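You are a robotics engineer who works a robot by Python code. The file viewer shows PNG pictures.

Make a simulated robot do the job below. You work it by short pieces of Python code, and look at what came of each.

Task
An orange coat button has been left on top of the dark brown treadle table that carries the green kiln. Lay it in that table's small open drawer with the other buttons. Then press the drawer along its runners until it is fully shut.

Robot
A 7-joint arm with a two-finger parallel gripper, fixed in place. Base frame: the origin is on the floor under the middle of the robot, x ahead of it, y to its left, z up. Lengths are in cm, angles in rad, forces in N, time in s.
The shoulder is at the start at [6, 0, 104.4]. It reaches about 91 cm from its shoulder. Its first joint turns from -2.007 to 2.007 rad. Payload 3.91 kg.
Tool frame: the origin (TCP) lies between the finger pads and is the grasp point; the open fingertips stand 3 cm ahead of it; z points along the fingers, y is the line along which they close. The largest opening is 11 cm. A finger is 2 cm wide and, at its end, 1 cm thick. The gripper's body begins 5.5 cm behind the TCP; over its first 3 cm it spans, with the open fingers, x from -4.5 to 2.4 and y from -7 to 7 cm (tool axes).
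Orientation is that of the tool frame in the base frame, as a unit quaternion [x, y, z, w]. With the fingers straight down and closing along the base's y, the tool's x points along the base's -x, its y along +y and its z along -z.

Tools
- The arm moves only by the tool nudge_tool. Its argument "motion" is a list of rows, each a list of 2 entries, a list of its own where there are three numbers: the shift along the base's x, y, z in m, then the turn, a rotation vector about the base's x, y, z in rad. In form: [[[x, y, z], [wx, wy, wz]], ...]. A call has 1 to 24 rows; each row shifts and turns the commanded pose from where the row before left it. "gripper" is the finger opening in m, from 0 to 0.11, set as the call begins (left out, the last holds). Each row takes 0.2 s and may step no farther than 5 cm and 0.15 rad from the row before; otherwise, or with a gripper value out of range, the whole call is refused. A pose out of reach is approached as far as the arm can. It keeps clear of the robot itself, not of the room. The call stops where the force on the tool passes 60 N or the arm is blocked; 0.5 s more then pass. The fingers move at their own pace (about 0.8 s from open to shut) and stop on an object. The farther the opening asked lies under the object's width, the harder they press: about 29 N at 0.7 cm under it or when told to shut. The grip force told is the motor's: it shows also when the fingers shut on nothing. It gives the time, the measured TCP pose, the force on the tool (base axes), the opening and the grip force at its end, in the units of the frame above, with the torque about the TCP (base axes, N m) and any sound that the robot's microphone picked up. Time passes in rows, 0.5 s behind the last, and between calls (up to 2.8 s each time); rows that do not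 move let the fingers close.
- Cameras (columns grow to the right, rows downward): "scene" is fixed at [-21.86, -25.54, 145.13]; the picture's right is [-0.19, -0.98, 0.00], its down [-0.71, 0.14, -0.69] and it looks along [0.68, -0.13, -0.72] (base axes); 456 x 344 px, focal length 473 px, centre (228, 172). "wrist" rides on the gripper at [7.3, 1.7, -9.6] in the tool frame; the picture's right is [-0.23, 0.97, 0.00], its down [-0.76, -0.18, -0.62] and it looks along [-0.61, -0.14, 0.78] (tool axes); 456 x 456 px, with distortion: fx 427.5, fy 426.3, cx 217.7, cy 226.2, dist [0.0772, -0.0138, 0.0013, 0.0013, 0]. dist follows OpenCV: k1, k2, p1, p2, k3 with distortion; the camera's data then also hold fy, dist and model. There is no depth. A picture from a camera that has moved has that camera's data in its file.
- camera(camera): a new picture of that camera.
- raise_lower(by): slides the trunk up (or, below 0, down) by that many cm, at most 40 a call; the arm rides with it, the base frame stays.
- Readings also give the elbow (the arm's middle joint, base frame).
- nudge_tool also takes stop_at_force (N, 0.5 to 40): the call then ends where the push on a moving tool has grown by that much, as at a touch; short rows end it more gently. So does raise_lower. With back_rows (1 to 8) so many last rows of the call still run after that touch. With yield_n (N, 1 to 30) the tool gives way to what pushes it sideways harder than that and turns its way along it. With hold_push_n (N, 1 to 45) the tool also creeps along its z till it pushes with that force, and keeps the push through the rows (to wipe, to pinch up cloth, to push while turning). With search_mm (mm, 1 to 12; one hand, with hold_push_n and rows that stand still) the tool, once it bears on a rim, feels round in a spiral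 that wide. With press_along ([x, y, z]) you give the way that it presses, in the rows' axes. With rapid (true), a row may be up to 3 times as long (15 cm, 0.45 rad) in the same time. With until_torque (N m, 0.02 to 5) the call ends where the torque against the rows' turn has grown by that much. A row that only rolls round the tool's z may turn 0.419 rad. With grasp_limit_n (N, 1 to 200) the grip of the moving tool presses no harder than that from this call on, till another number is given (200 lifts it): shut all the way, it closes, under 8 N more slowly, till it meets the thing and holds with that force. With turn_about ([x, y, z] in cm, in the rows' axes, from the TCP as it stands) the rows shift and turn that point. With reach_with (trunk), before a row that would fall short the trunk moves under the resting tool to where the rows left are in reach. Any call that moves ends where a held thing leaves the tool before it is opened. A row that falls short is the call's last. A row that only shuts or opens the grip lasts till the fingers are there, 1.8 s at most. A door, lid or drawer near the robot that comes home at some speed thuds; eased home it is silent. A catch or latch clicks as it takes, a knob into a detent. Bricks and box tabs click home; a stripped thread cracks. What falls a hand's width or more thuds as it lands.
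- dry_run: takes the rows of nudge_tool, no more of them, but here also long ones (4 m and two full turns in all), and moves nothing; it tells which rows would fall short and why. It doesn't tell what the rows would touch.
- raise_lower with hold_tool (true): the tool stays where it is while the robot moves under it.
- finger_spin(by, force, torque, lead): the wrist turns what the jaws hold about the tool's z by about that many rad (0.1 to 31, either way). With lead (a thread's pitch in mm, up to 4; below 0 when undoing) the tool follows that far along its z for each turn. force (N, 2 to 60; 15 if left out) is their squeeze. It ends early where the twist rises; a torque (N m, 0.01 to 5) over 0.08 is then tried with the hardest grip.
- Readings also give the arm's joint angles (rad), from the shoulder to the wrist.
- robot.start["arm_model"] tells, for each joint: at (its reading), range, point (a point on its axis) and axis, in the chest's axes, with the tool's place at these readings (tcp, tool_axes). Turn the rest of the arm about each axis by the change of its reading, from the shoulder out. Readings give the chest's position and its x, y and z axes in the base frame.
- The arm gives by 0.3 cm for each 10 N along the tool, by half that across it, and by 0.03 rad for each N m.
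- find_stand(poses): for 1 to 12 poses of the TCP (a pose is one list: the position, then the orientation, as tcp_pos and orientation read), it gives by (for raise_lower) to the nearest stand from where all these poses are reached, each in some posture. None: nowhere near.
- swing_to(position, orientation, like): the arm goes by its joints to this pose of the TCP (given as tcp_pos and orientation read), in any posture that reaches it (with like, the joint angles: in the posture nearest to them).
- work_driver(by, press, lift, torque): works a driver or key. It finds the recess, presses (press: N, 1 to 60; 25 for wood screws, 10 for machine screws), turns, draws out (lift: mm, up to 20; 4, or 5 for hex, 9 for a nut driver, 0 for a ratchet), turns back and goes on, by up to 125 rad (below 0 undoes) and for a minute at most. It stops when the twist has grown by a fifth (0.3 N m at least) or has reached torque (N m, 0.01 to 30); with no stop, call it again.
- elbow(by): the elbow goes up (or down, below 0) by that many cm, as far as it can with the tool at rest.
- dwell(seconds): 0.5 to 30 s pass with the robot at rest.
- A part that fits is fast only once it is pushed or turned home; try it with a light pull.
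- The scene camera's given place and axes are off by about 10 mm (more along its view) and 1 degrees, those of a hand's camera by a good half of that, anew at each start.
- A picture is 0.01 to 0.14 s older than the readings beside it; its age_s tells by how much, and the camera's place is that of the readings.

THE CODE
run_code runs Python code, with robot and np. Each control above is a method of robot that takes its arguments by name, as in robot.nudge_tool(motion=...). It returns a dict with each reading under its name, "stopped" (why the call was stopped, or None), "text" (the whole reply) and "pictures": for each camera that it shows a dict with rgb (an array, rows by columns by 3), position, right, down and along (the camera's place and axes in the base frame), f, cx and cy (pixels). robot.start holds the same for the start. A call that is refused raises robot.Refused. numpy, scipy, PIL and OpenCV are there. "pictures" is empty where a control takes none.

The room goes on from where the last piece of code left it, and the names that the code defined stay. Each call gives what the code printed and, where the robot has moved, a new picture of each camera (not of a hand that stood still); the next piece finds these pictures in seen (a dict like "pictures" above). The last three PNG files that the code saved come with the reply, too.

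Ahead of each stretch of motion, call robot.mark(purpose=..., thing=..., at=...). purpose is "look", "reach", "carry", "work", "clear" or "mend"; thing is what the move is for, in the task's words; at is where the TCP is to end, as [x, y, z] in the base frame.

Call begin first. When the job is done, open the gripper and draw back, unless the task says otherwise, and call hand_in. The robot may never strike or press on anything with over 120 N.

Request:
begin()

```text
The code runs in /workdir/runs/start0.
time: 0.0
tcp_pos: [51.74, -13.1, 99.88]
orientation: [-0.001, 1.0, 0.001, -0.001]
contact_force: [0.4, 0.3, -0.3]
torque: [-0.02, -0.02, -0.02]
gripper_width: 10.98
grasp_force: 0.1
joint angles: [0.195, 0.476, -0.115, 1.78, 0.068, 0.89, -0.342]
elbow: [26.67, -4.46, 137.36]
trunk travel left (down, up): [-62.9, 36.1]
chest position: [0.02, 0.02, 104.4]
chest axes: [[1.0, 0.0002, -0.0002], [-0.0002, 1.0, 0.0], [0.0002, 0.0, 1.0]]
at 0 s; pictures: scene, wrist
```

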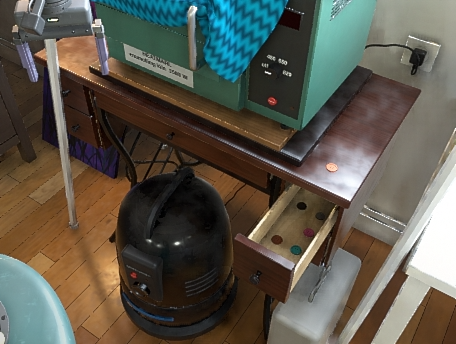

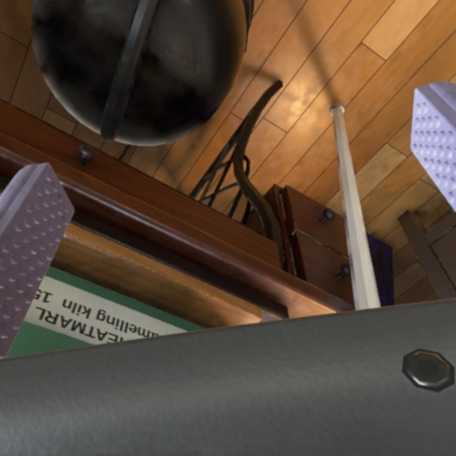

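```python
import cv2
from PIL import Image
s=robot.start
print(s.keys())
for k,p in s['pictures'].items():
    print(k,{a:b for a,b in p.items() if a!='rgb'})
print(s['arm_model'])
sc=s['pictures']['scene']; wr=s['pictures']['wrist']
Image.fromarray(sc['rgb']).resize((456*3,344*3),Image.LANCZOS).save('sc.png')
Image.fromarray(sc['rgb']).crop((220,130,380,320)).resize((160*6,190*6),Image.BICUBIC).save('sc2.png')
Image.fromarray(wr['rgb']).resize((912,912),Image.LANCZOS).save('wr.png')
```

```text
dict_keys(['stopped', 'text', 'time', 'tcp_pos', 'orientation', 'contact_force', 'torque', 'gripper_width', 'grasp_force', 'joint angles', 'elbow', 'trunk travel left (down, up)', 'chest position', 'chest axes', 'pictures', 'arm_model'])
scene {'position': array([-21.86, -25.54, 145.13]), 'right': array([-0.1881, -0.9821,  0.    ]), 'down': array([-0.7112,  0.1362, -0.6896]), 'along': array([ 0.6773, -0.1297, -0.7242]), 'f': 472.6, 'cx': 228.0, 'cy': 172.0, 'age_s': 0.044}
wrist {'position': array([ 44.52, -11.38, 109.44]), 'right': array([ 2.269e-01,  9.739e-01, -9.000e-04]), 'down': array([ 0.7624, -0.1771,  0.6225]), 'along': array([ 0.606 , -0.1418, -0.7827]), 'f': 427.5, 'cx': 217.7, 'cy': 226.2, 'fy': 426.3, 'dist': array([ 0.0772, -0.0138,  0.0013,  0.0013,  0.    ]), 'model': 'radial', 'age_s': 0.044}
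{'at': [0.1953, 0.47578, -0.11606, 1.78041, 0.06842, 0.88942, -0.34174], 'range': [[-1.95477, 1.95477], [-0.31416, 2.70526], [-2.56563, 2.56563], [0.03491, 2.56563], [-2.86234, 2.86234], [-2.00713, 2.00713], [-3.00197, 3.00197]], 'point': [[5.98, 0.0, -9.98], [5.98, 0.0, 0.02], [11.22, -1.04, 10.38], [26.6, -4.52, 32.85], [36.2, -7.67, 29.48], [51.7, -13.18, 16.14], [51.7, -13.18, 9.14]], 'axis': [[0.0002, 0.0, -1.0], [0.1941, 0.981, 0.0], [0.4492, -0.0889, 0.889], [0.2938, 0.9544, -0.053], [0.7318, -0.2602, -0.6299], [0.3351, 0.9422, 0.0001], [0.0001, 0.0001, -1.0]], 'slides': [False, False, False, False, False, False, False], 'tcp': [51.7, -13.18, -4.36], 'tool_axes': [[-1.0, 0.0, -0.0001], [0.0, 1.0, 0.0001], [0.0001, 0.0001, -1.0]]}
at 0 s; pictures: sc.png, sc2.png, wr.png
```

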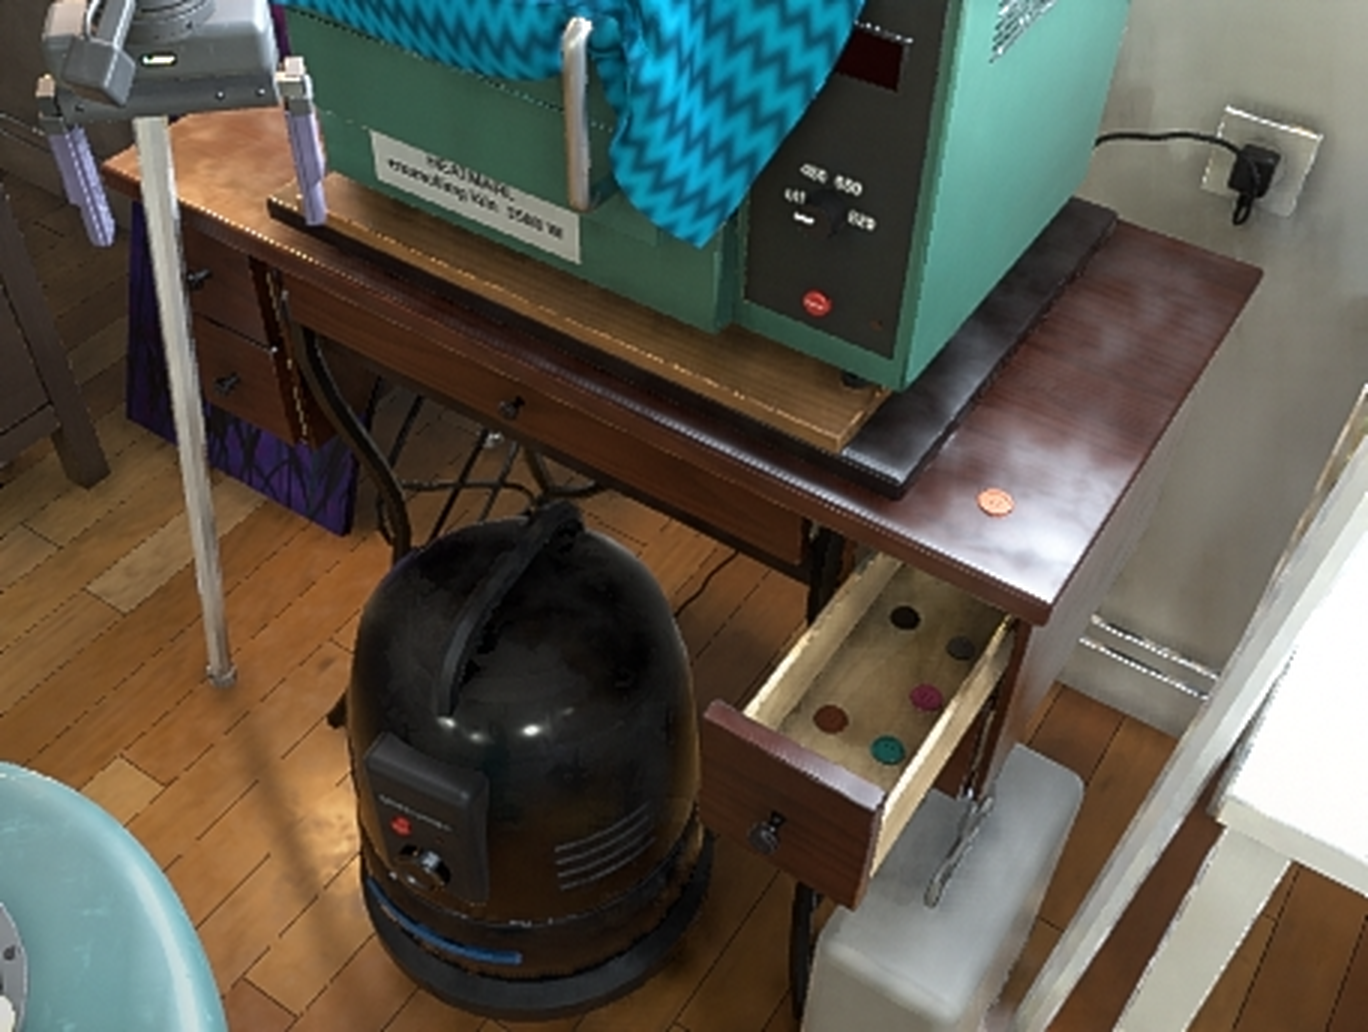

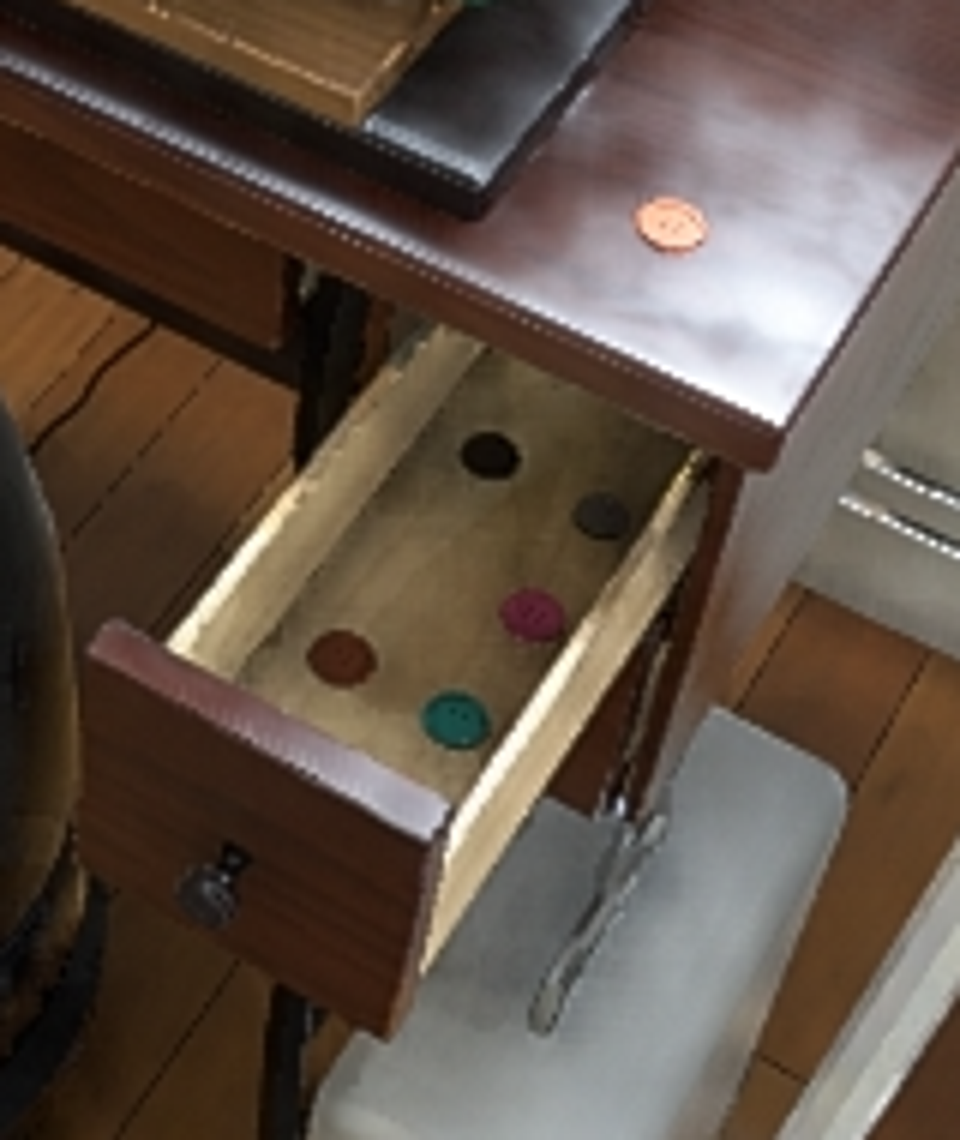

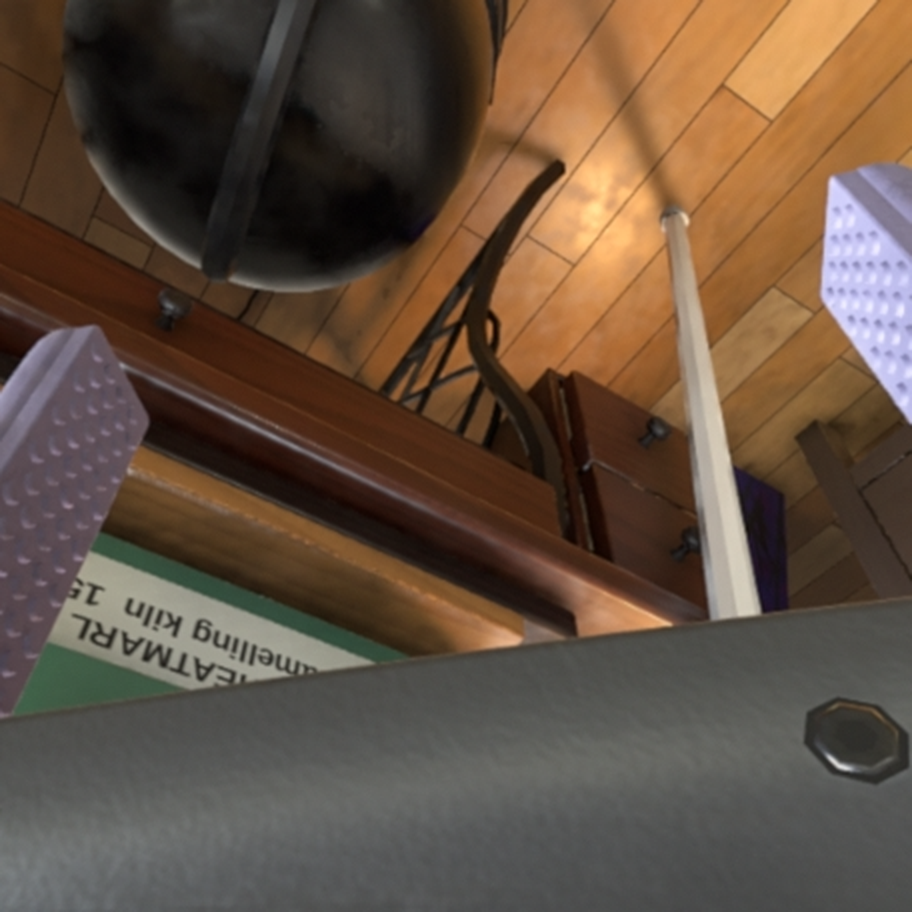

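```python
from scipy.spatial.transform import Rotation as R
np.set_printoptions(precision=3,suppress=True)
def ray(p,u,v):
    if 'dist' in p:
        K=np.array([[p['f'],0,p['cx']],[0,p['fy'],p['cy']],[0,0,1]])
        x,y=cv2.undistortPoints(np.array([[[u,v]]],float),K,np.array(p['dist'],float))[0,0]
    else:
        x,y=(u-p['cx'])/p['f'],(v-p['cy'])/p['f']
    d=x*np.array(p['right'])+y*np.array(p['down'])+np.array(p['along'])
    return np.array(p['position'],float),d/np.linalg.norm(d)
def proj(p,X):
    d=np.array(X,float)-p['position']
    c=np.array([d@p['right'],d@p['down'],d@p['along']])
    if 'dist' in p:
        K=np.array([[p['f'],0,p['cx']],[0,p['fy'],p['cy']],[0,0,1]])
        return cv2.projectPoints(c.reshape(1,3),np.zeros(3),np.zeros(3),K,np.array(p['dist'],float))[0][0,0]
    return np.array([p['cx']+p['f']*c[0]/c[2],p['cy']+p['f']*c[1]/c[2]])
def onz(p,u,v,z):
    o,d=ray(p,u,v); return o+d*(z-o[2])/d[2]
def tri(*obs):
    A=np.zeros((3,3));b=np.zeros(3);rs=[]
    for p,u,v in obs:
        o,d=ray(p,u,v);M=np.eye(3)-np.outer(d,d);A+=M;b+=M@o;rs.append((o,M))
    X=np.linalg.solve(A,b)
    return X,[round(float(np.linalg.norm(M@(X-o))),2) for o,M in rs]
for n,a,b in [('midknob',(510,408),(172,305)),('upknob',(195,278),(690,541)),('lowknob',(226,382),(657,429)),('foot',(221,675),(675,220)),('plate',(270,200),(577,632)),('label',(371,130),(375,661))]:
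    print(n,tri((sc,a[0]/3,a[1]/3),(wr,b[0]/2,b[1]/2)))
for z in (72,75,78):
    print(z)
    for n,a in [('FL',(103,163)),('FR',(1050,604)),('BR',(1262,270)),('btn',(995,501))]:
        print(n,onz(sc,a[0]/3,a[1]/3,z))
```

```text
midknob (array([ 61.289, -28.135,  71.712]), [0.63, 0.63])
upknob (array([85.479, -3.398, 69.748]), [1.05, 1.05])
lowknob (array([86.707, -2.956, 56.585]), [0.95, 0.95])
foot (array([97.421, 10.253,  0.31 ]), [1.49, 1.49])
plate (array([ 77.662, -11.789,  81.92 ]), [0.58, 0.58])
label (array([ 69.871, -19.988,  90.061]), [1.1, 1.1])
72
FL [101.428   6.074  72.   ]
FR [ 33.879 -61.273  72.   ]
BR [ 65.721 -92.52   72.   ]
btn [ 43.789 -60.893  72.   ]
75
FL [96.37   4.777 75.   ]
FR [ 31.592 -59.807  75.   ]
BR [ 62.129 -89.772  75.   ]
btn [ 41.096 -59.443  75.   ]
78
FL [91.313  3.48  78.   ]
FR [ 29.306 -58.341  78.   ]
BR [ 58.536 -87.025  78.   ]
btn [ 38.403 -57.992  78.   ]
at 0 s; pictures: none, as the robot has not moved
```

```python
U=np.array([.7071,.7071,0]);V=np.array([.7071,-.7071,0]);Z=np.array([0,0,1.])
def uv(X): return np.array([X@U,X@V,X[2]])
def xyz(u,v,z): return u*U+v*V+z*Z
def onpl(p,a,b,n,c):
    o,d=ray(p,a,b); return o+d*(c-o@n)/(d@n)
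c2=lambda x,y:(220+(x+.5)/6-.5,130+(y+.5)/6-.5)
zt=77.5
print('FR',uv(onz(sc,*c2(783,430),zt)))
FR=uv(onz(sc,*c2(783,430),zt))
print('FR bottom',uv(onpl(sc,*c2(770,472),V,FR[1])))
print('btn',uv(onz(sc,*c2(671,224),zt+.3)),uv(onz(sc,*c2(635,220),zt+.3)),uv(onz(sc,*c2(708,228),zt+.3)))
print('plate corner',uv(onz(sc,*c2(478,218),zt)))
for z in (82,84): print('kiln corner',uv(onz(sc,300,129.5,z)))
for z in (74.5,):
    for n,a in [('front TL out',(88,652)),('front TR out',(432,842)),('front TR in',(452,803)),('front TL in',(113,620))]:
        print(n,uv(onz(sc,*c2(*a),z)))
    f=uv(onz(sc,*c2(432,842),z))
    print('front BR',uv(onpl(sc,*c2(388,1040),V,f[1])))
    print('knob base',uv(onpl(sc,*c2(236,858),V,f[1])))
    kb=uv(onpl(sc,*c2(236,858),V,f[1]))
    print('knob head',uv(onpl(sc,*c2(207,895),U,kb[0])))
    for n,a in [('R side top front',(455,835)),('R side bottom front',(424,972)),('R side top back',(705,455))]:
        print(n,uv(onpl(sc,*c2(*a),U,f[0]+1)))
    l=uv(onz(sc,*c2(88,652),z))
    for n,a in [('L side top front',(185,655)),('L side top back',(445,328)),('L floor front',(238,680)),('L floor back',(490,350))]:
        print(n,uv(onpl(sc,*c2(*a),U,l[0]-1.8)))
ims=[robot.camera(camera='scene')['pictures']['scene']['rgb'].astype(float) for i in range(6)]
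scavg=np.mean(ims,0)
g=(255*(scavg/255)**0.7).astype(np.uint8)
Image.fromarray(g).crop((200,100,456,344)).resize((256*4,244*4),Image.LANCZOS).save('sc2.png')
Image.fromarray(g).crop((0,0,140,110)).resize((140*7,110*7),Image.LANCZOS).save('sc3.png')
```

```text
FR [-20.439  62.445  77.5  ]
FR bottom [-20.414  62.445  75.423]
btn [-13.742  68.349  77.8  ] [-12.673  67.848  77.8  ] [-14.836  68.868  77.8  ]
plate corner [-8.208 65.284 77.5  ]
kiln corner [-5.134 70.295 82.   ]
kiln corner [-6.033 68.151 84.   ]
front TL out [-6.046 45.112 74.5  ]
front TR out [-17.906  45.125  74.5  ]
front TR in [-17.753  46.6    74.5  ]
front TL in [-6.018 46.537 74.5  ]
front BR [-17.634  45.125  62.584]
knob base [-11.668  45.125  67.945]
knob head [-11.668  43.4    68.134]
R side top front [-16.906  49.776  67.821]
R side bottom front [-16.906  49.304  59.992]
R side top back [-16.906  67.852  68.463]
L side top front [-7.846 47.897 72.536]
L side top back [-7.846 64.751 72.296]
L floor front [-7.846 51.568 66.867]
L floor back [-7.846 69.323 66.9  ]
at 0 s; pictures: sc2.png, sc3.png
```

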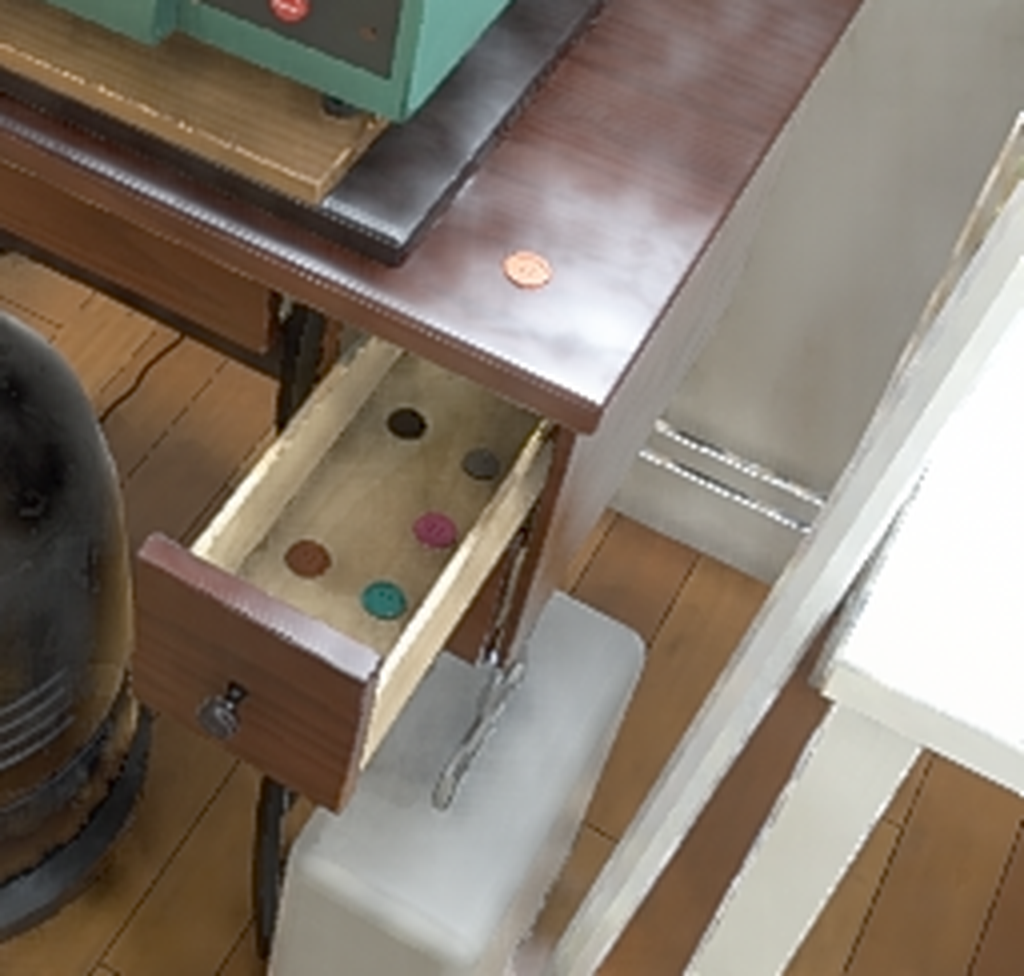

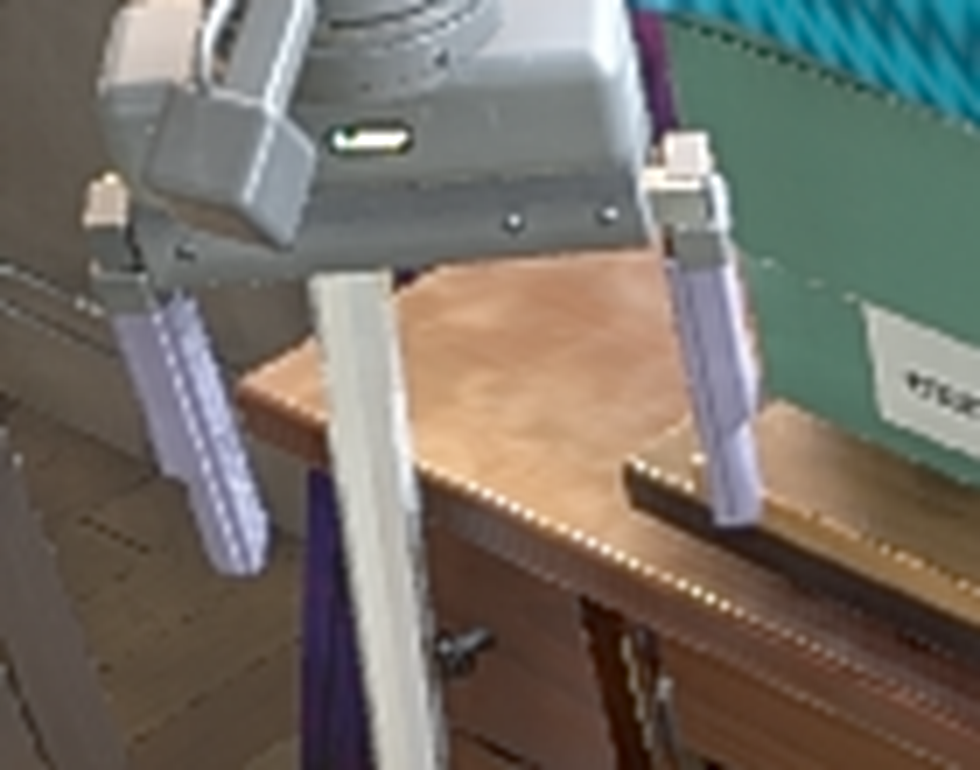

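```python
def plane(p,a,b):
    o,d1=ray(p,*a);_,d2=ray(p,*b);n=np.cross(d1,d2);n/=np.linalg.norm(n);return n,n@o
n,c=plane(sc,(221/3,675/3),(150/3,120/3))
for a in [(675/2,220/2),(705/2,420/2),(735/2,615/2)]:
    X=onpl(wr,*a,n,c);print(X,uv(X))
from scipy.interpolate import CubicSpline, PchipInterpolator
last=robot.start
def rows_to(wps,Rt=None,n=None,speed=3.2,start=None,R0=None,rot_span=(0,1)):
    p0=np.array(last['tcp_pos'],float) if start is None else np.array(start,float)
    R0=R.from_quat(last['orientation']) if R0 is None else R0
    P=np.array([p0]+[np.array(w,float) for w in wps])
    t=np.r_[0,np.cumsum(np.maximum(np.linalg.norm(np.diff(P,axis=0),axis=1),1e-6))]
    Q=np.array([uv(p) for p in P])
    f=PchipInterpolator(t/t[-1],Q)
    rv=(Rt*R0.inv()).as_rotvec() if Rt is not None else np.zeros(3)
    if n is None: n=int(min(24,max(3,np.ceil(max(t[-1]/speed,np.linalg.norm(rv)/0.1)*1.4))))
    k=np.linspace(0,1,n+1); e=0.25*k+0.75*(3*k**2-2*k**3)
    pts=np.array([xyz(*q) for q in f(e)])
    er=np.clip((e-rot_span[0])/(rot_span[1]-rot_span[0]),0,1)
    return [[list(map(float,d/100)),list(map(float,rv*de))] for d,de in zip(np.diff(pts,axis=0),np.diff(er))],pts
Rg=R.from_matrix(np.array([-U,-V,-Z]).T); print(Rg.as_quat(),np.linalg.det(np.array([-U,-V,-Z])))
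rows,pts=rows_to([xyz(-5,49,93),xyz(-15,56,88)],Rg)
print(np.array([uv(p) for p in pts]))
print(robot.dry_run(motion=rows)['text'])
q=list(Rg.as_quat())
print(robot.find_stand(poses=[list(xyz(-13.7,68.3,80.5))+q,list(xyz(-13,54.5,67))+q])['text'])
for X in [xyz(-24,54,97),xyz(-24,66,92),xyz(-20,68,110)]: print(proj(sc,X))
```

```text
[ 48.243  -9.968 101.798] [ 27.064  41.161 101.798]
[ 48.57  -10.322 104.4  ] [ 27.045  41.642 104.4  ]
[ 48.625 -10.579 106.138] [ 26.902  41.863 106.138]
[-0.383  0.924  0.     0.   ] 0.9999808199999999
[[ 27.322  45.847  99.88 ]
 [ 26.444  45.849  99.811]
 [ 25.097  45.86   99.692]
 [ 23.345  45.888  99.513]
 [ 21.257  45.943  99.264]
 [ 18.897  46.034  98.936]
 [ 16.329  46.169  98.523]
 [ 13.615  46.355  98.024]
 [ 10.812  46.596  97.442]
 [  7.973  46.893  96.785]
 [  5.145  47.244  96.065]
 [  2.372  47.644  95.298]
 [ -0.308  48.087  94.504]
 [ -2.86   48.56   93.702]
 [ -5.255  49.057  92.914]
 [ -7.433  49.887  92.073]
 [ -9.363  51.067  91.184]
 [-11.04   52.368  90.315]
 [-12.455  53.611  89.522]
 [-13.598  54.674  88.85 ]
 [-14.453  55.482  88.334]
 [-14.999  55.998  88.   ]]
every row is in reach
by: 0.0
[374.102 161.719]
[395.222 140.516]
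[405.466  29.814]
at 0 s; pictures: scene, wrist
```

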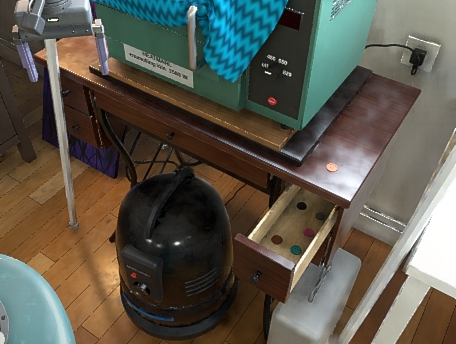

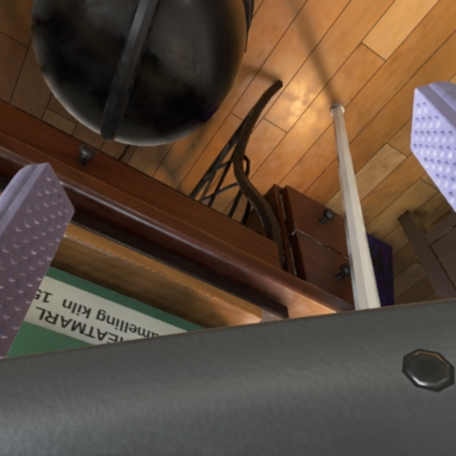

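```python
U=np.array([1,1,0])/2**.5;V=np.array([1,-1,0])/2**.5
robot.mark(purpose="reach",thing="orange coat button",at=[38.6,-58.0,80.6])
rows,pts=rows_to([xyz(-5,49,93),xyz(-15,56,88)],Rg)
last=robot.nudge_tool(motion=rows,gripper=0.045)
print(last['text'],uv(np.array(last['tcp_pos'])))
def snap(cam,n=4):
    ps=[robot.camera(camera=cam)['pictures'][cam] for i in range(n)]
    p=dict(ps[-1]);p['rgb']=np.mean([q['rgb'].astype(float) for q in ps],0).round().astype(np.uint8);return p
def show(p,name,box=None,k=2,gam=0.8):
    im=Image.fromarray((255*(p['rgb']/255)**gam).astype(np.uint8))
    if box: im=im.crop(box)
    im.resize((im.width*k,im.height*k),Image.LANCZOS).save(name)
w1=snap('wrist');s1=snap('scene');l1=last
show(w1,'w.png',k=3);show(s1,'s.png',k=3)
```

```text
time: 4.8
tcp_pos: [29.01, -50.26, 88.04]
orientation: [-0.381, 0.925, 0.002, 0.002]
contact_force: [0.4, 0.5, 0.0]
torque: [-0.02, 0.03, -0.02]
gripper_width: 4.51
grasp_force: 0.0
joint angles: [1.178, 0.817, 0.052, 1.552, -0.045, 0.777, -1.888]
elbow: [17.87, -28.39, 127.92]
joints allow a turn about the tool's z of: [5.76, -1.745]
trunk travel left (down, up): [-62.9, 36.1]
chest position: [0.02, 0.02, 104.4]
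chest axes: [[1.0, 0.0002, -0.0002], [-0.0002, 1.0, -0.0001], [0.0002, 0.0001, 1.0]] [-15.026  56.052  88.04 ]
at 5 s; pictures: scene, wrist, w.png, s.png
```

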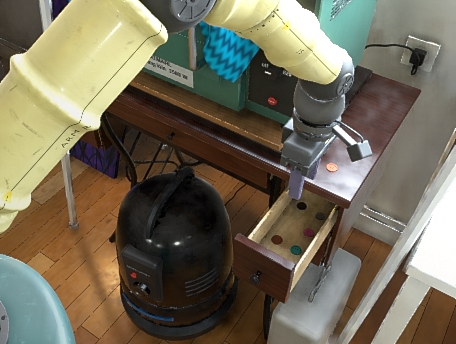

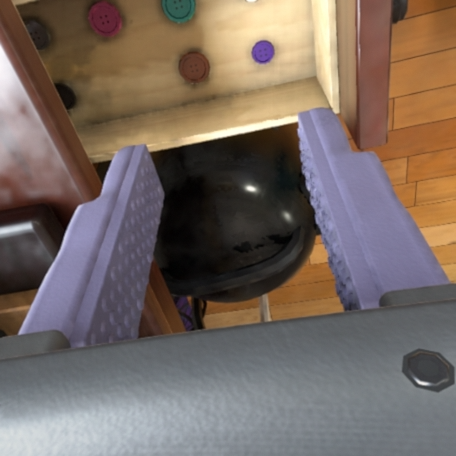

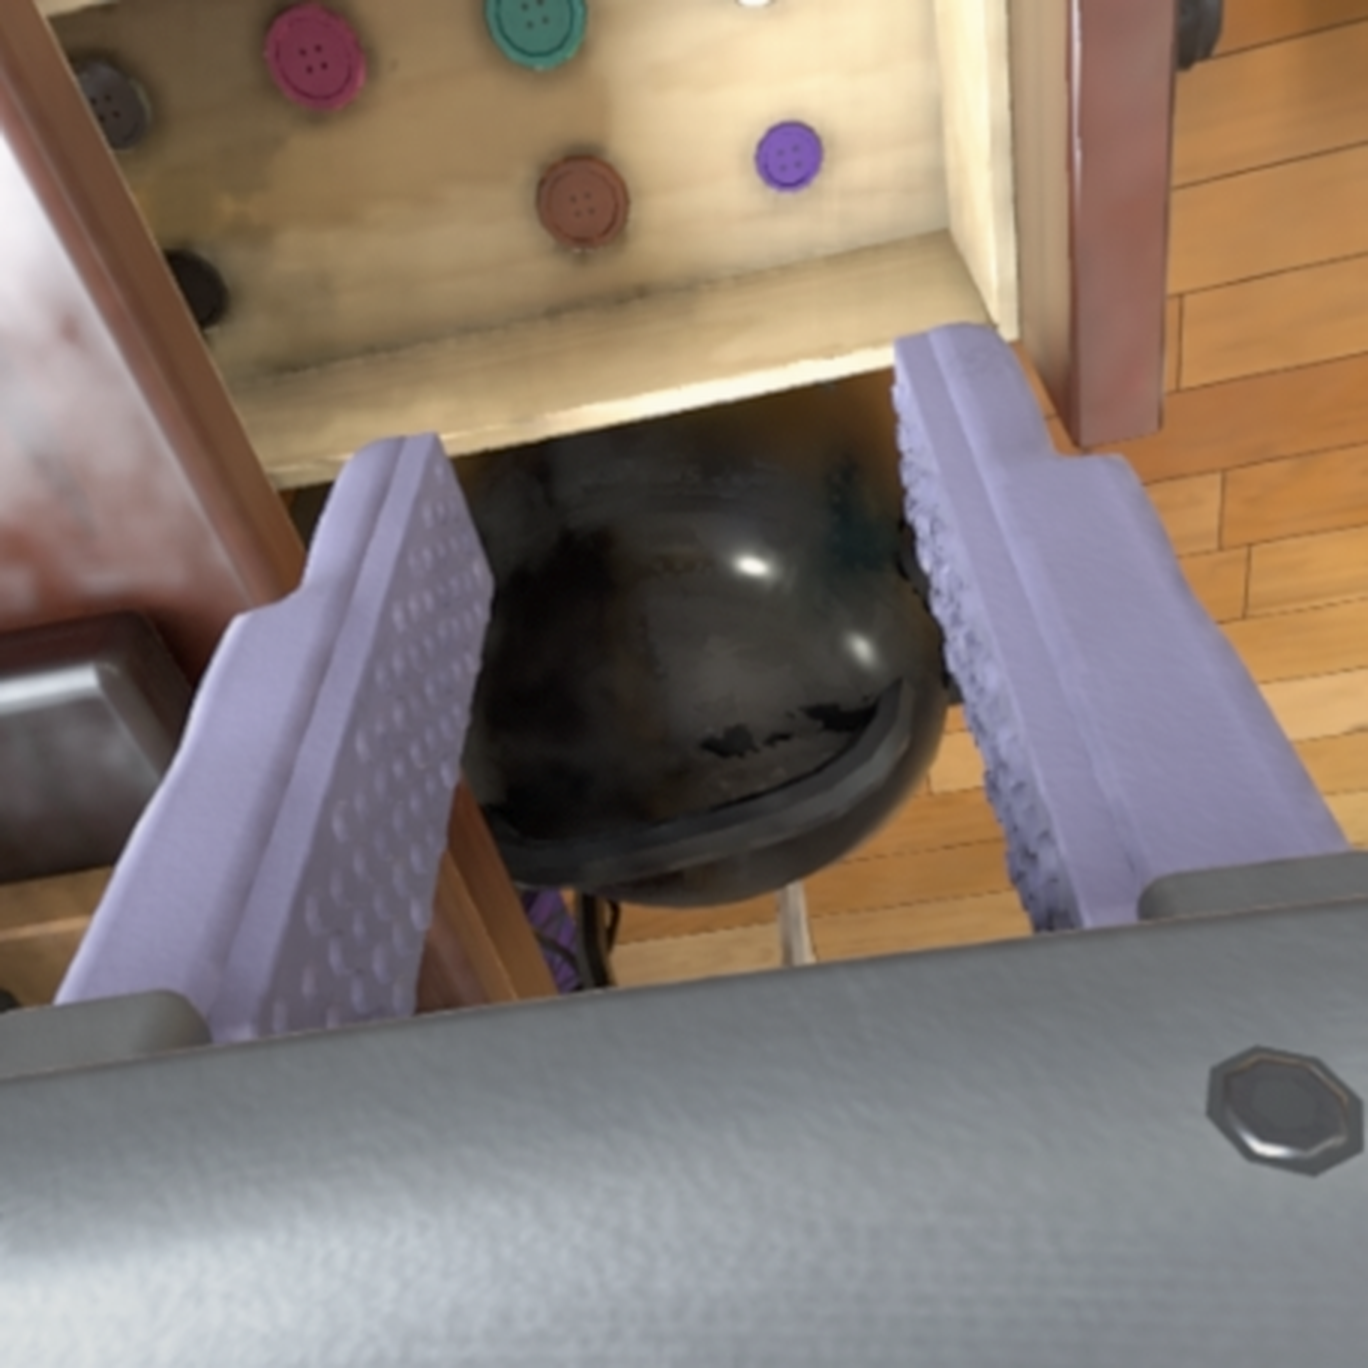

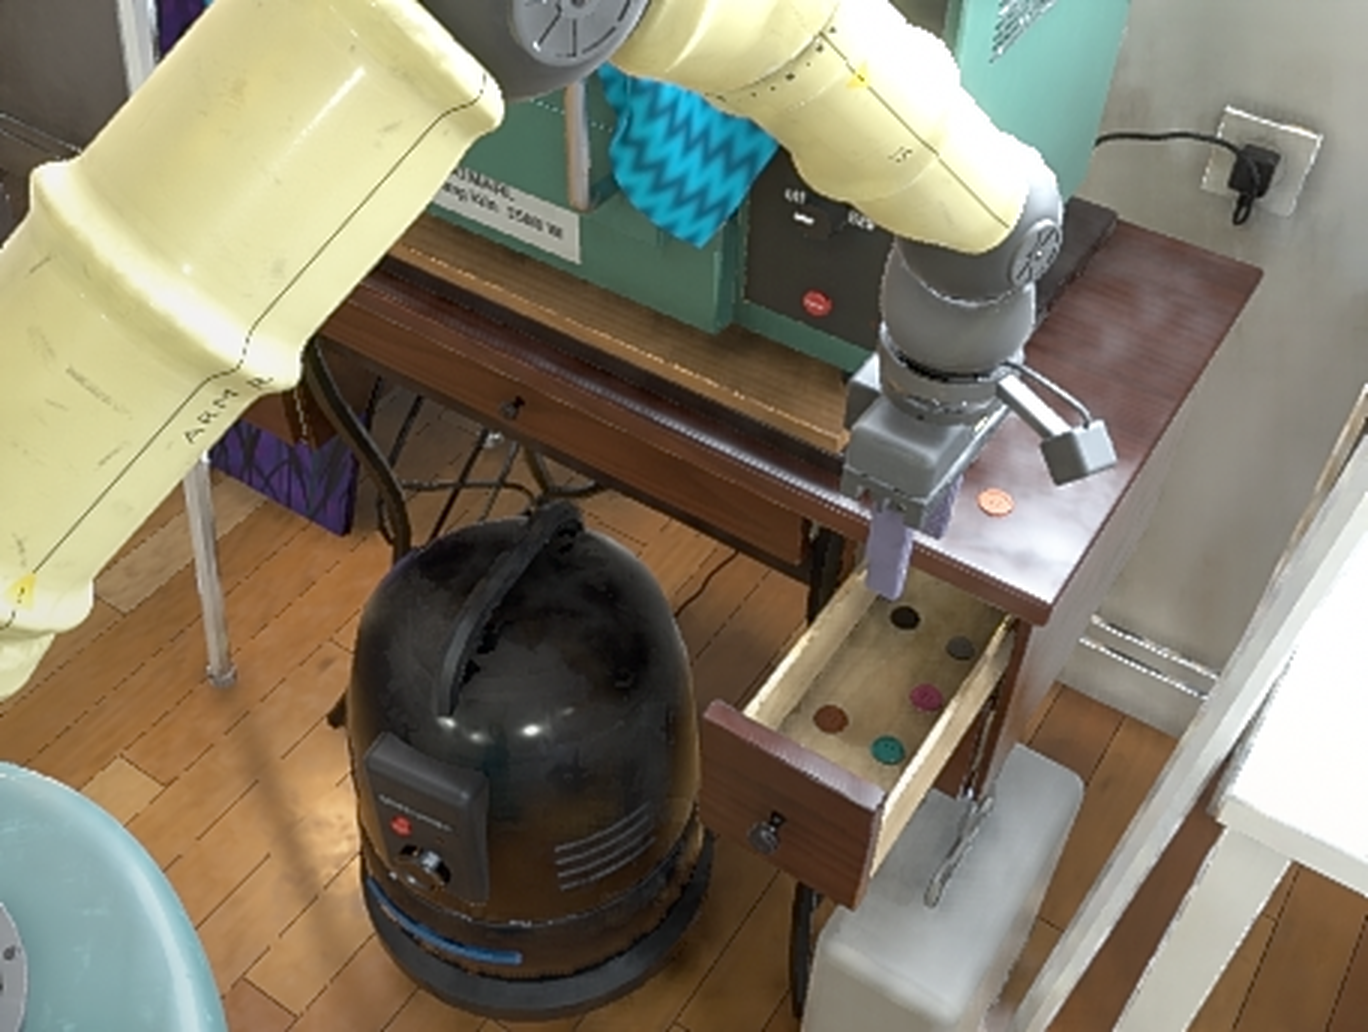

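```python
k3=lambda x,y:((x+.5)/3-.5,(y+.5)/3-.5)
k2=lambda x,y:((x+.5)/2-.5,(y+.5)/2-.5)
F={'brown':[(sc,*c2(341,658)),(w1,*k3(583,202))],
'pink':[(sc,*c2(533,614)),(w1,*k3(315,58))],
'teal':[(sc,*c2(456,718)),(w1,*k3(537,14))],
'grey':[(sc,*c2(603,514)),(w1,*k3(107,106))],
'black':[(sc,*c2(490,455)),(w1,*k3(189,290))],
'frontTLout':[(sc,*c2(88,652)),(w1,*k3(1161,430))],
'frontTLin':[(sc,*c2(113,620)),(w1,*k3(1078,447))],
'plateTop':[(sc,*c2(482,188)),(w1,*k3(103,668))],
'plateBot':[(sc,*c2(478,219)),(w1,*k3(140,611))],
'midknob':[(sc,*k3(510,408)),(wr,*k2(172,305))],
'upknob':[(sc,*k3(195,278)),(wr,*k2(690,541))],
'lowknob':[(sc,*k3(226,382)),(wr,*k2(657,429))],
'foot':[(sc,*k3(221,675)),(wr,*k2(675,220))]}
for n,o in F.items():
    X,e=tri(*o);print(n,uv(X),e)
def tool2base(l,p): return np.array(l['tcp_pos'])+R.from_quat(l['orientation']).apply(p)
for p in [(1,2.25,3),(-1,2.25,3),(1,-2.25,3),(-1,-2.25,3),(0,3.25,3)]:
    X=tool2base(l1,p);print(p,proj(w1,X)*3+1,proj(sc,X)*3+1)
for p in [(1,5.5,3),(-1,5.5,3),(1,-5.5,3),(-1,-5.5,3)]:
    X=tool2base(robot.start,p);print(p,proj(wr,X)*2+.5,proj(sc,X)*7+3)
show(s1,'s.png',(270,130,380,220),9)
```

```text
brown [-8.93  59.38  58.745] [1.06, 1.06]
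pink [-14.181  65.211  59.104] [1.3, 1.3]
teal [-14.091  58.958  59.816] [1.18, 1.18]
grey [-14.148  71.442  58.629] [1.37, 1.37]
black [-8.095 73.368 55.812] [1.13, 1.13]
frontTLout [-5.546 46.557 71.595] [0.61, 0.61]
frontTLin [-5.352 48.263 71.23 ] [0.59, 0.59]
plateTop [-4.885 73.394 70.434] [0.08, 0.08]
plateBot [-5.347 72.638 69.232] [0.25, 0.25]
midknob [23.412 63.093 71.925] [0.62, 0.62]
upknob [57.415 62.401 70.409] [1.07, 1.07]
lowknob [58.765 63.073 57.186] [0.98, 0.98]
foot [75.635 61.37   1.217] [1.55, 1.55]
(1, 2.25, 3) [837.217 379.483] [939.045 581.973]
(-1, 2.25, 3) [861.469 537.429] [907.457 566.777]
(1, -2.25, 3) [429.564 466.044] [974.993 533.605]
(-1, -2.25, 3) [485.952 610.071] [944.05 519.33]
(0, 3.25, 3) [942.451 442.945] [914.795 585.404]
(1, 5.5, 3) [776.665 203.591] [333.613 563.179]
(-1, 5.5, 3) [774.227 317.908] [339.142 517.211]
(1, -5.5, 3) [105.114 347.051] [785.038 514.883]
(-1, -5.5, 3) [156.402 437.915] [783.229 470.482]
at 5 s; pictures: s.png
```

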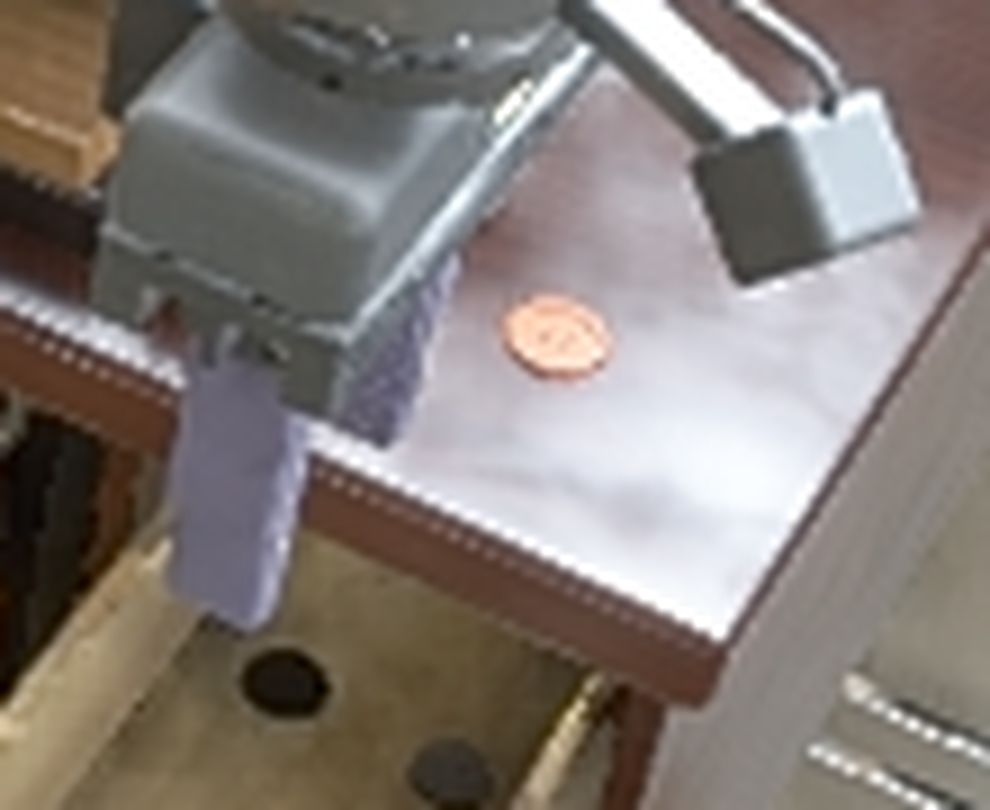

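```python
from PIL import ImageDraw
def tiles(items,name,h=16,k=10,cols=4,gam=0.8):
    n=len(items);W=2*h*k
    out=Image.new('RGB',(W*cols,W*((n+cols-1)//cols)))
    for i,(lab,p,u,v) in enumerate(items):
        M=np.array([[1/k,0,u-h],[0,1/k,v-h]])
        im=cv2.warpAffine((255*(p['rgb']/255)**gam).astype(np.uint8),M,(W,W),flags=cv2.INTER_CUBIC|cv2.WARP_INVERSE_MAP)
        im=Image.fromarray(im);d=ImageDraw.Draw(im);c=h*k
        for a,b in [((c-14,c),(c-4,c)),((c+4,c),(c+14,c)),((c,c-14),(c,c-4)),((c,c+4),(c,c+14))]: d.line([a,b],fill=(0,255,0))
        d.text((3,3),f'{lab} {u:.1f},{v:.1f}',fill=(255,255,0));d.rectangle([0,0,W-1,W-1],outline=(255,255,255))
        out.paste(im,((i%cols)*W,(i//cols)*W))
    out.save(name)
s0=dict(sc);s0['rgb']=scavg.round().astype(np.uint8)
tiles([('w0 ++',wr,*k2(830,177)),('w0 -+',wr,*k2(822,297)),('w0 +-',wr,*k2(98,325)),('w0 --',wr,*k2(148,420)),
('w1 ++',w1,*k3(897,342)),('w1 -+',w1,*k3(903,500)),('w1 +-',w1,*k3(437,433)),('w1 --',w1,*k3(493,585)),
('s0 +',s0,34.3,80),('s0 -',s0,104.8,73),('s1 +',s1,294.5,197),('s1 -',s1,310,176)],'t.png')
tiles([(n,s0 if o[0] is sc else o[0],o[1],o[2]) for n in ['frontTLout','frontTLin','plateTop','plateBot','midknob','upknob','lowknob','foot'] for o in F[n]],'t2.png',gam=0.6)
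```

```text
at 5 s; pictures: t.png, t2.png
```

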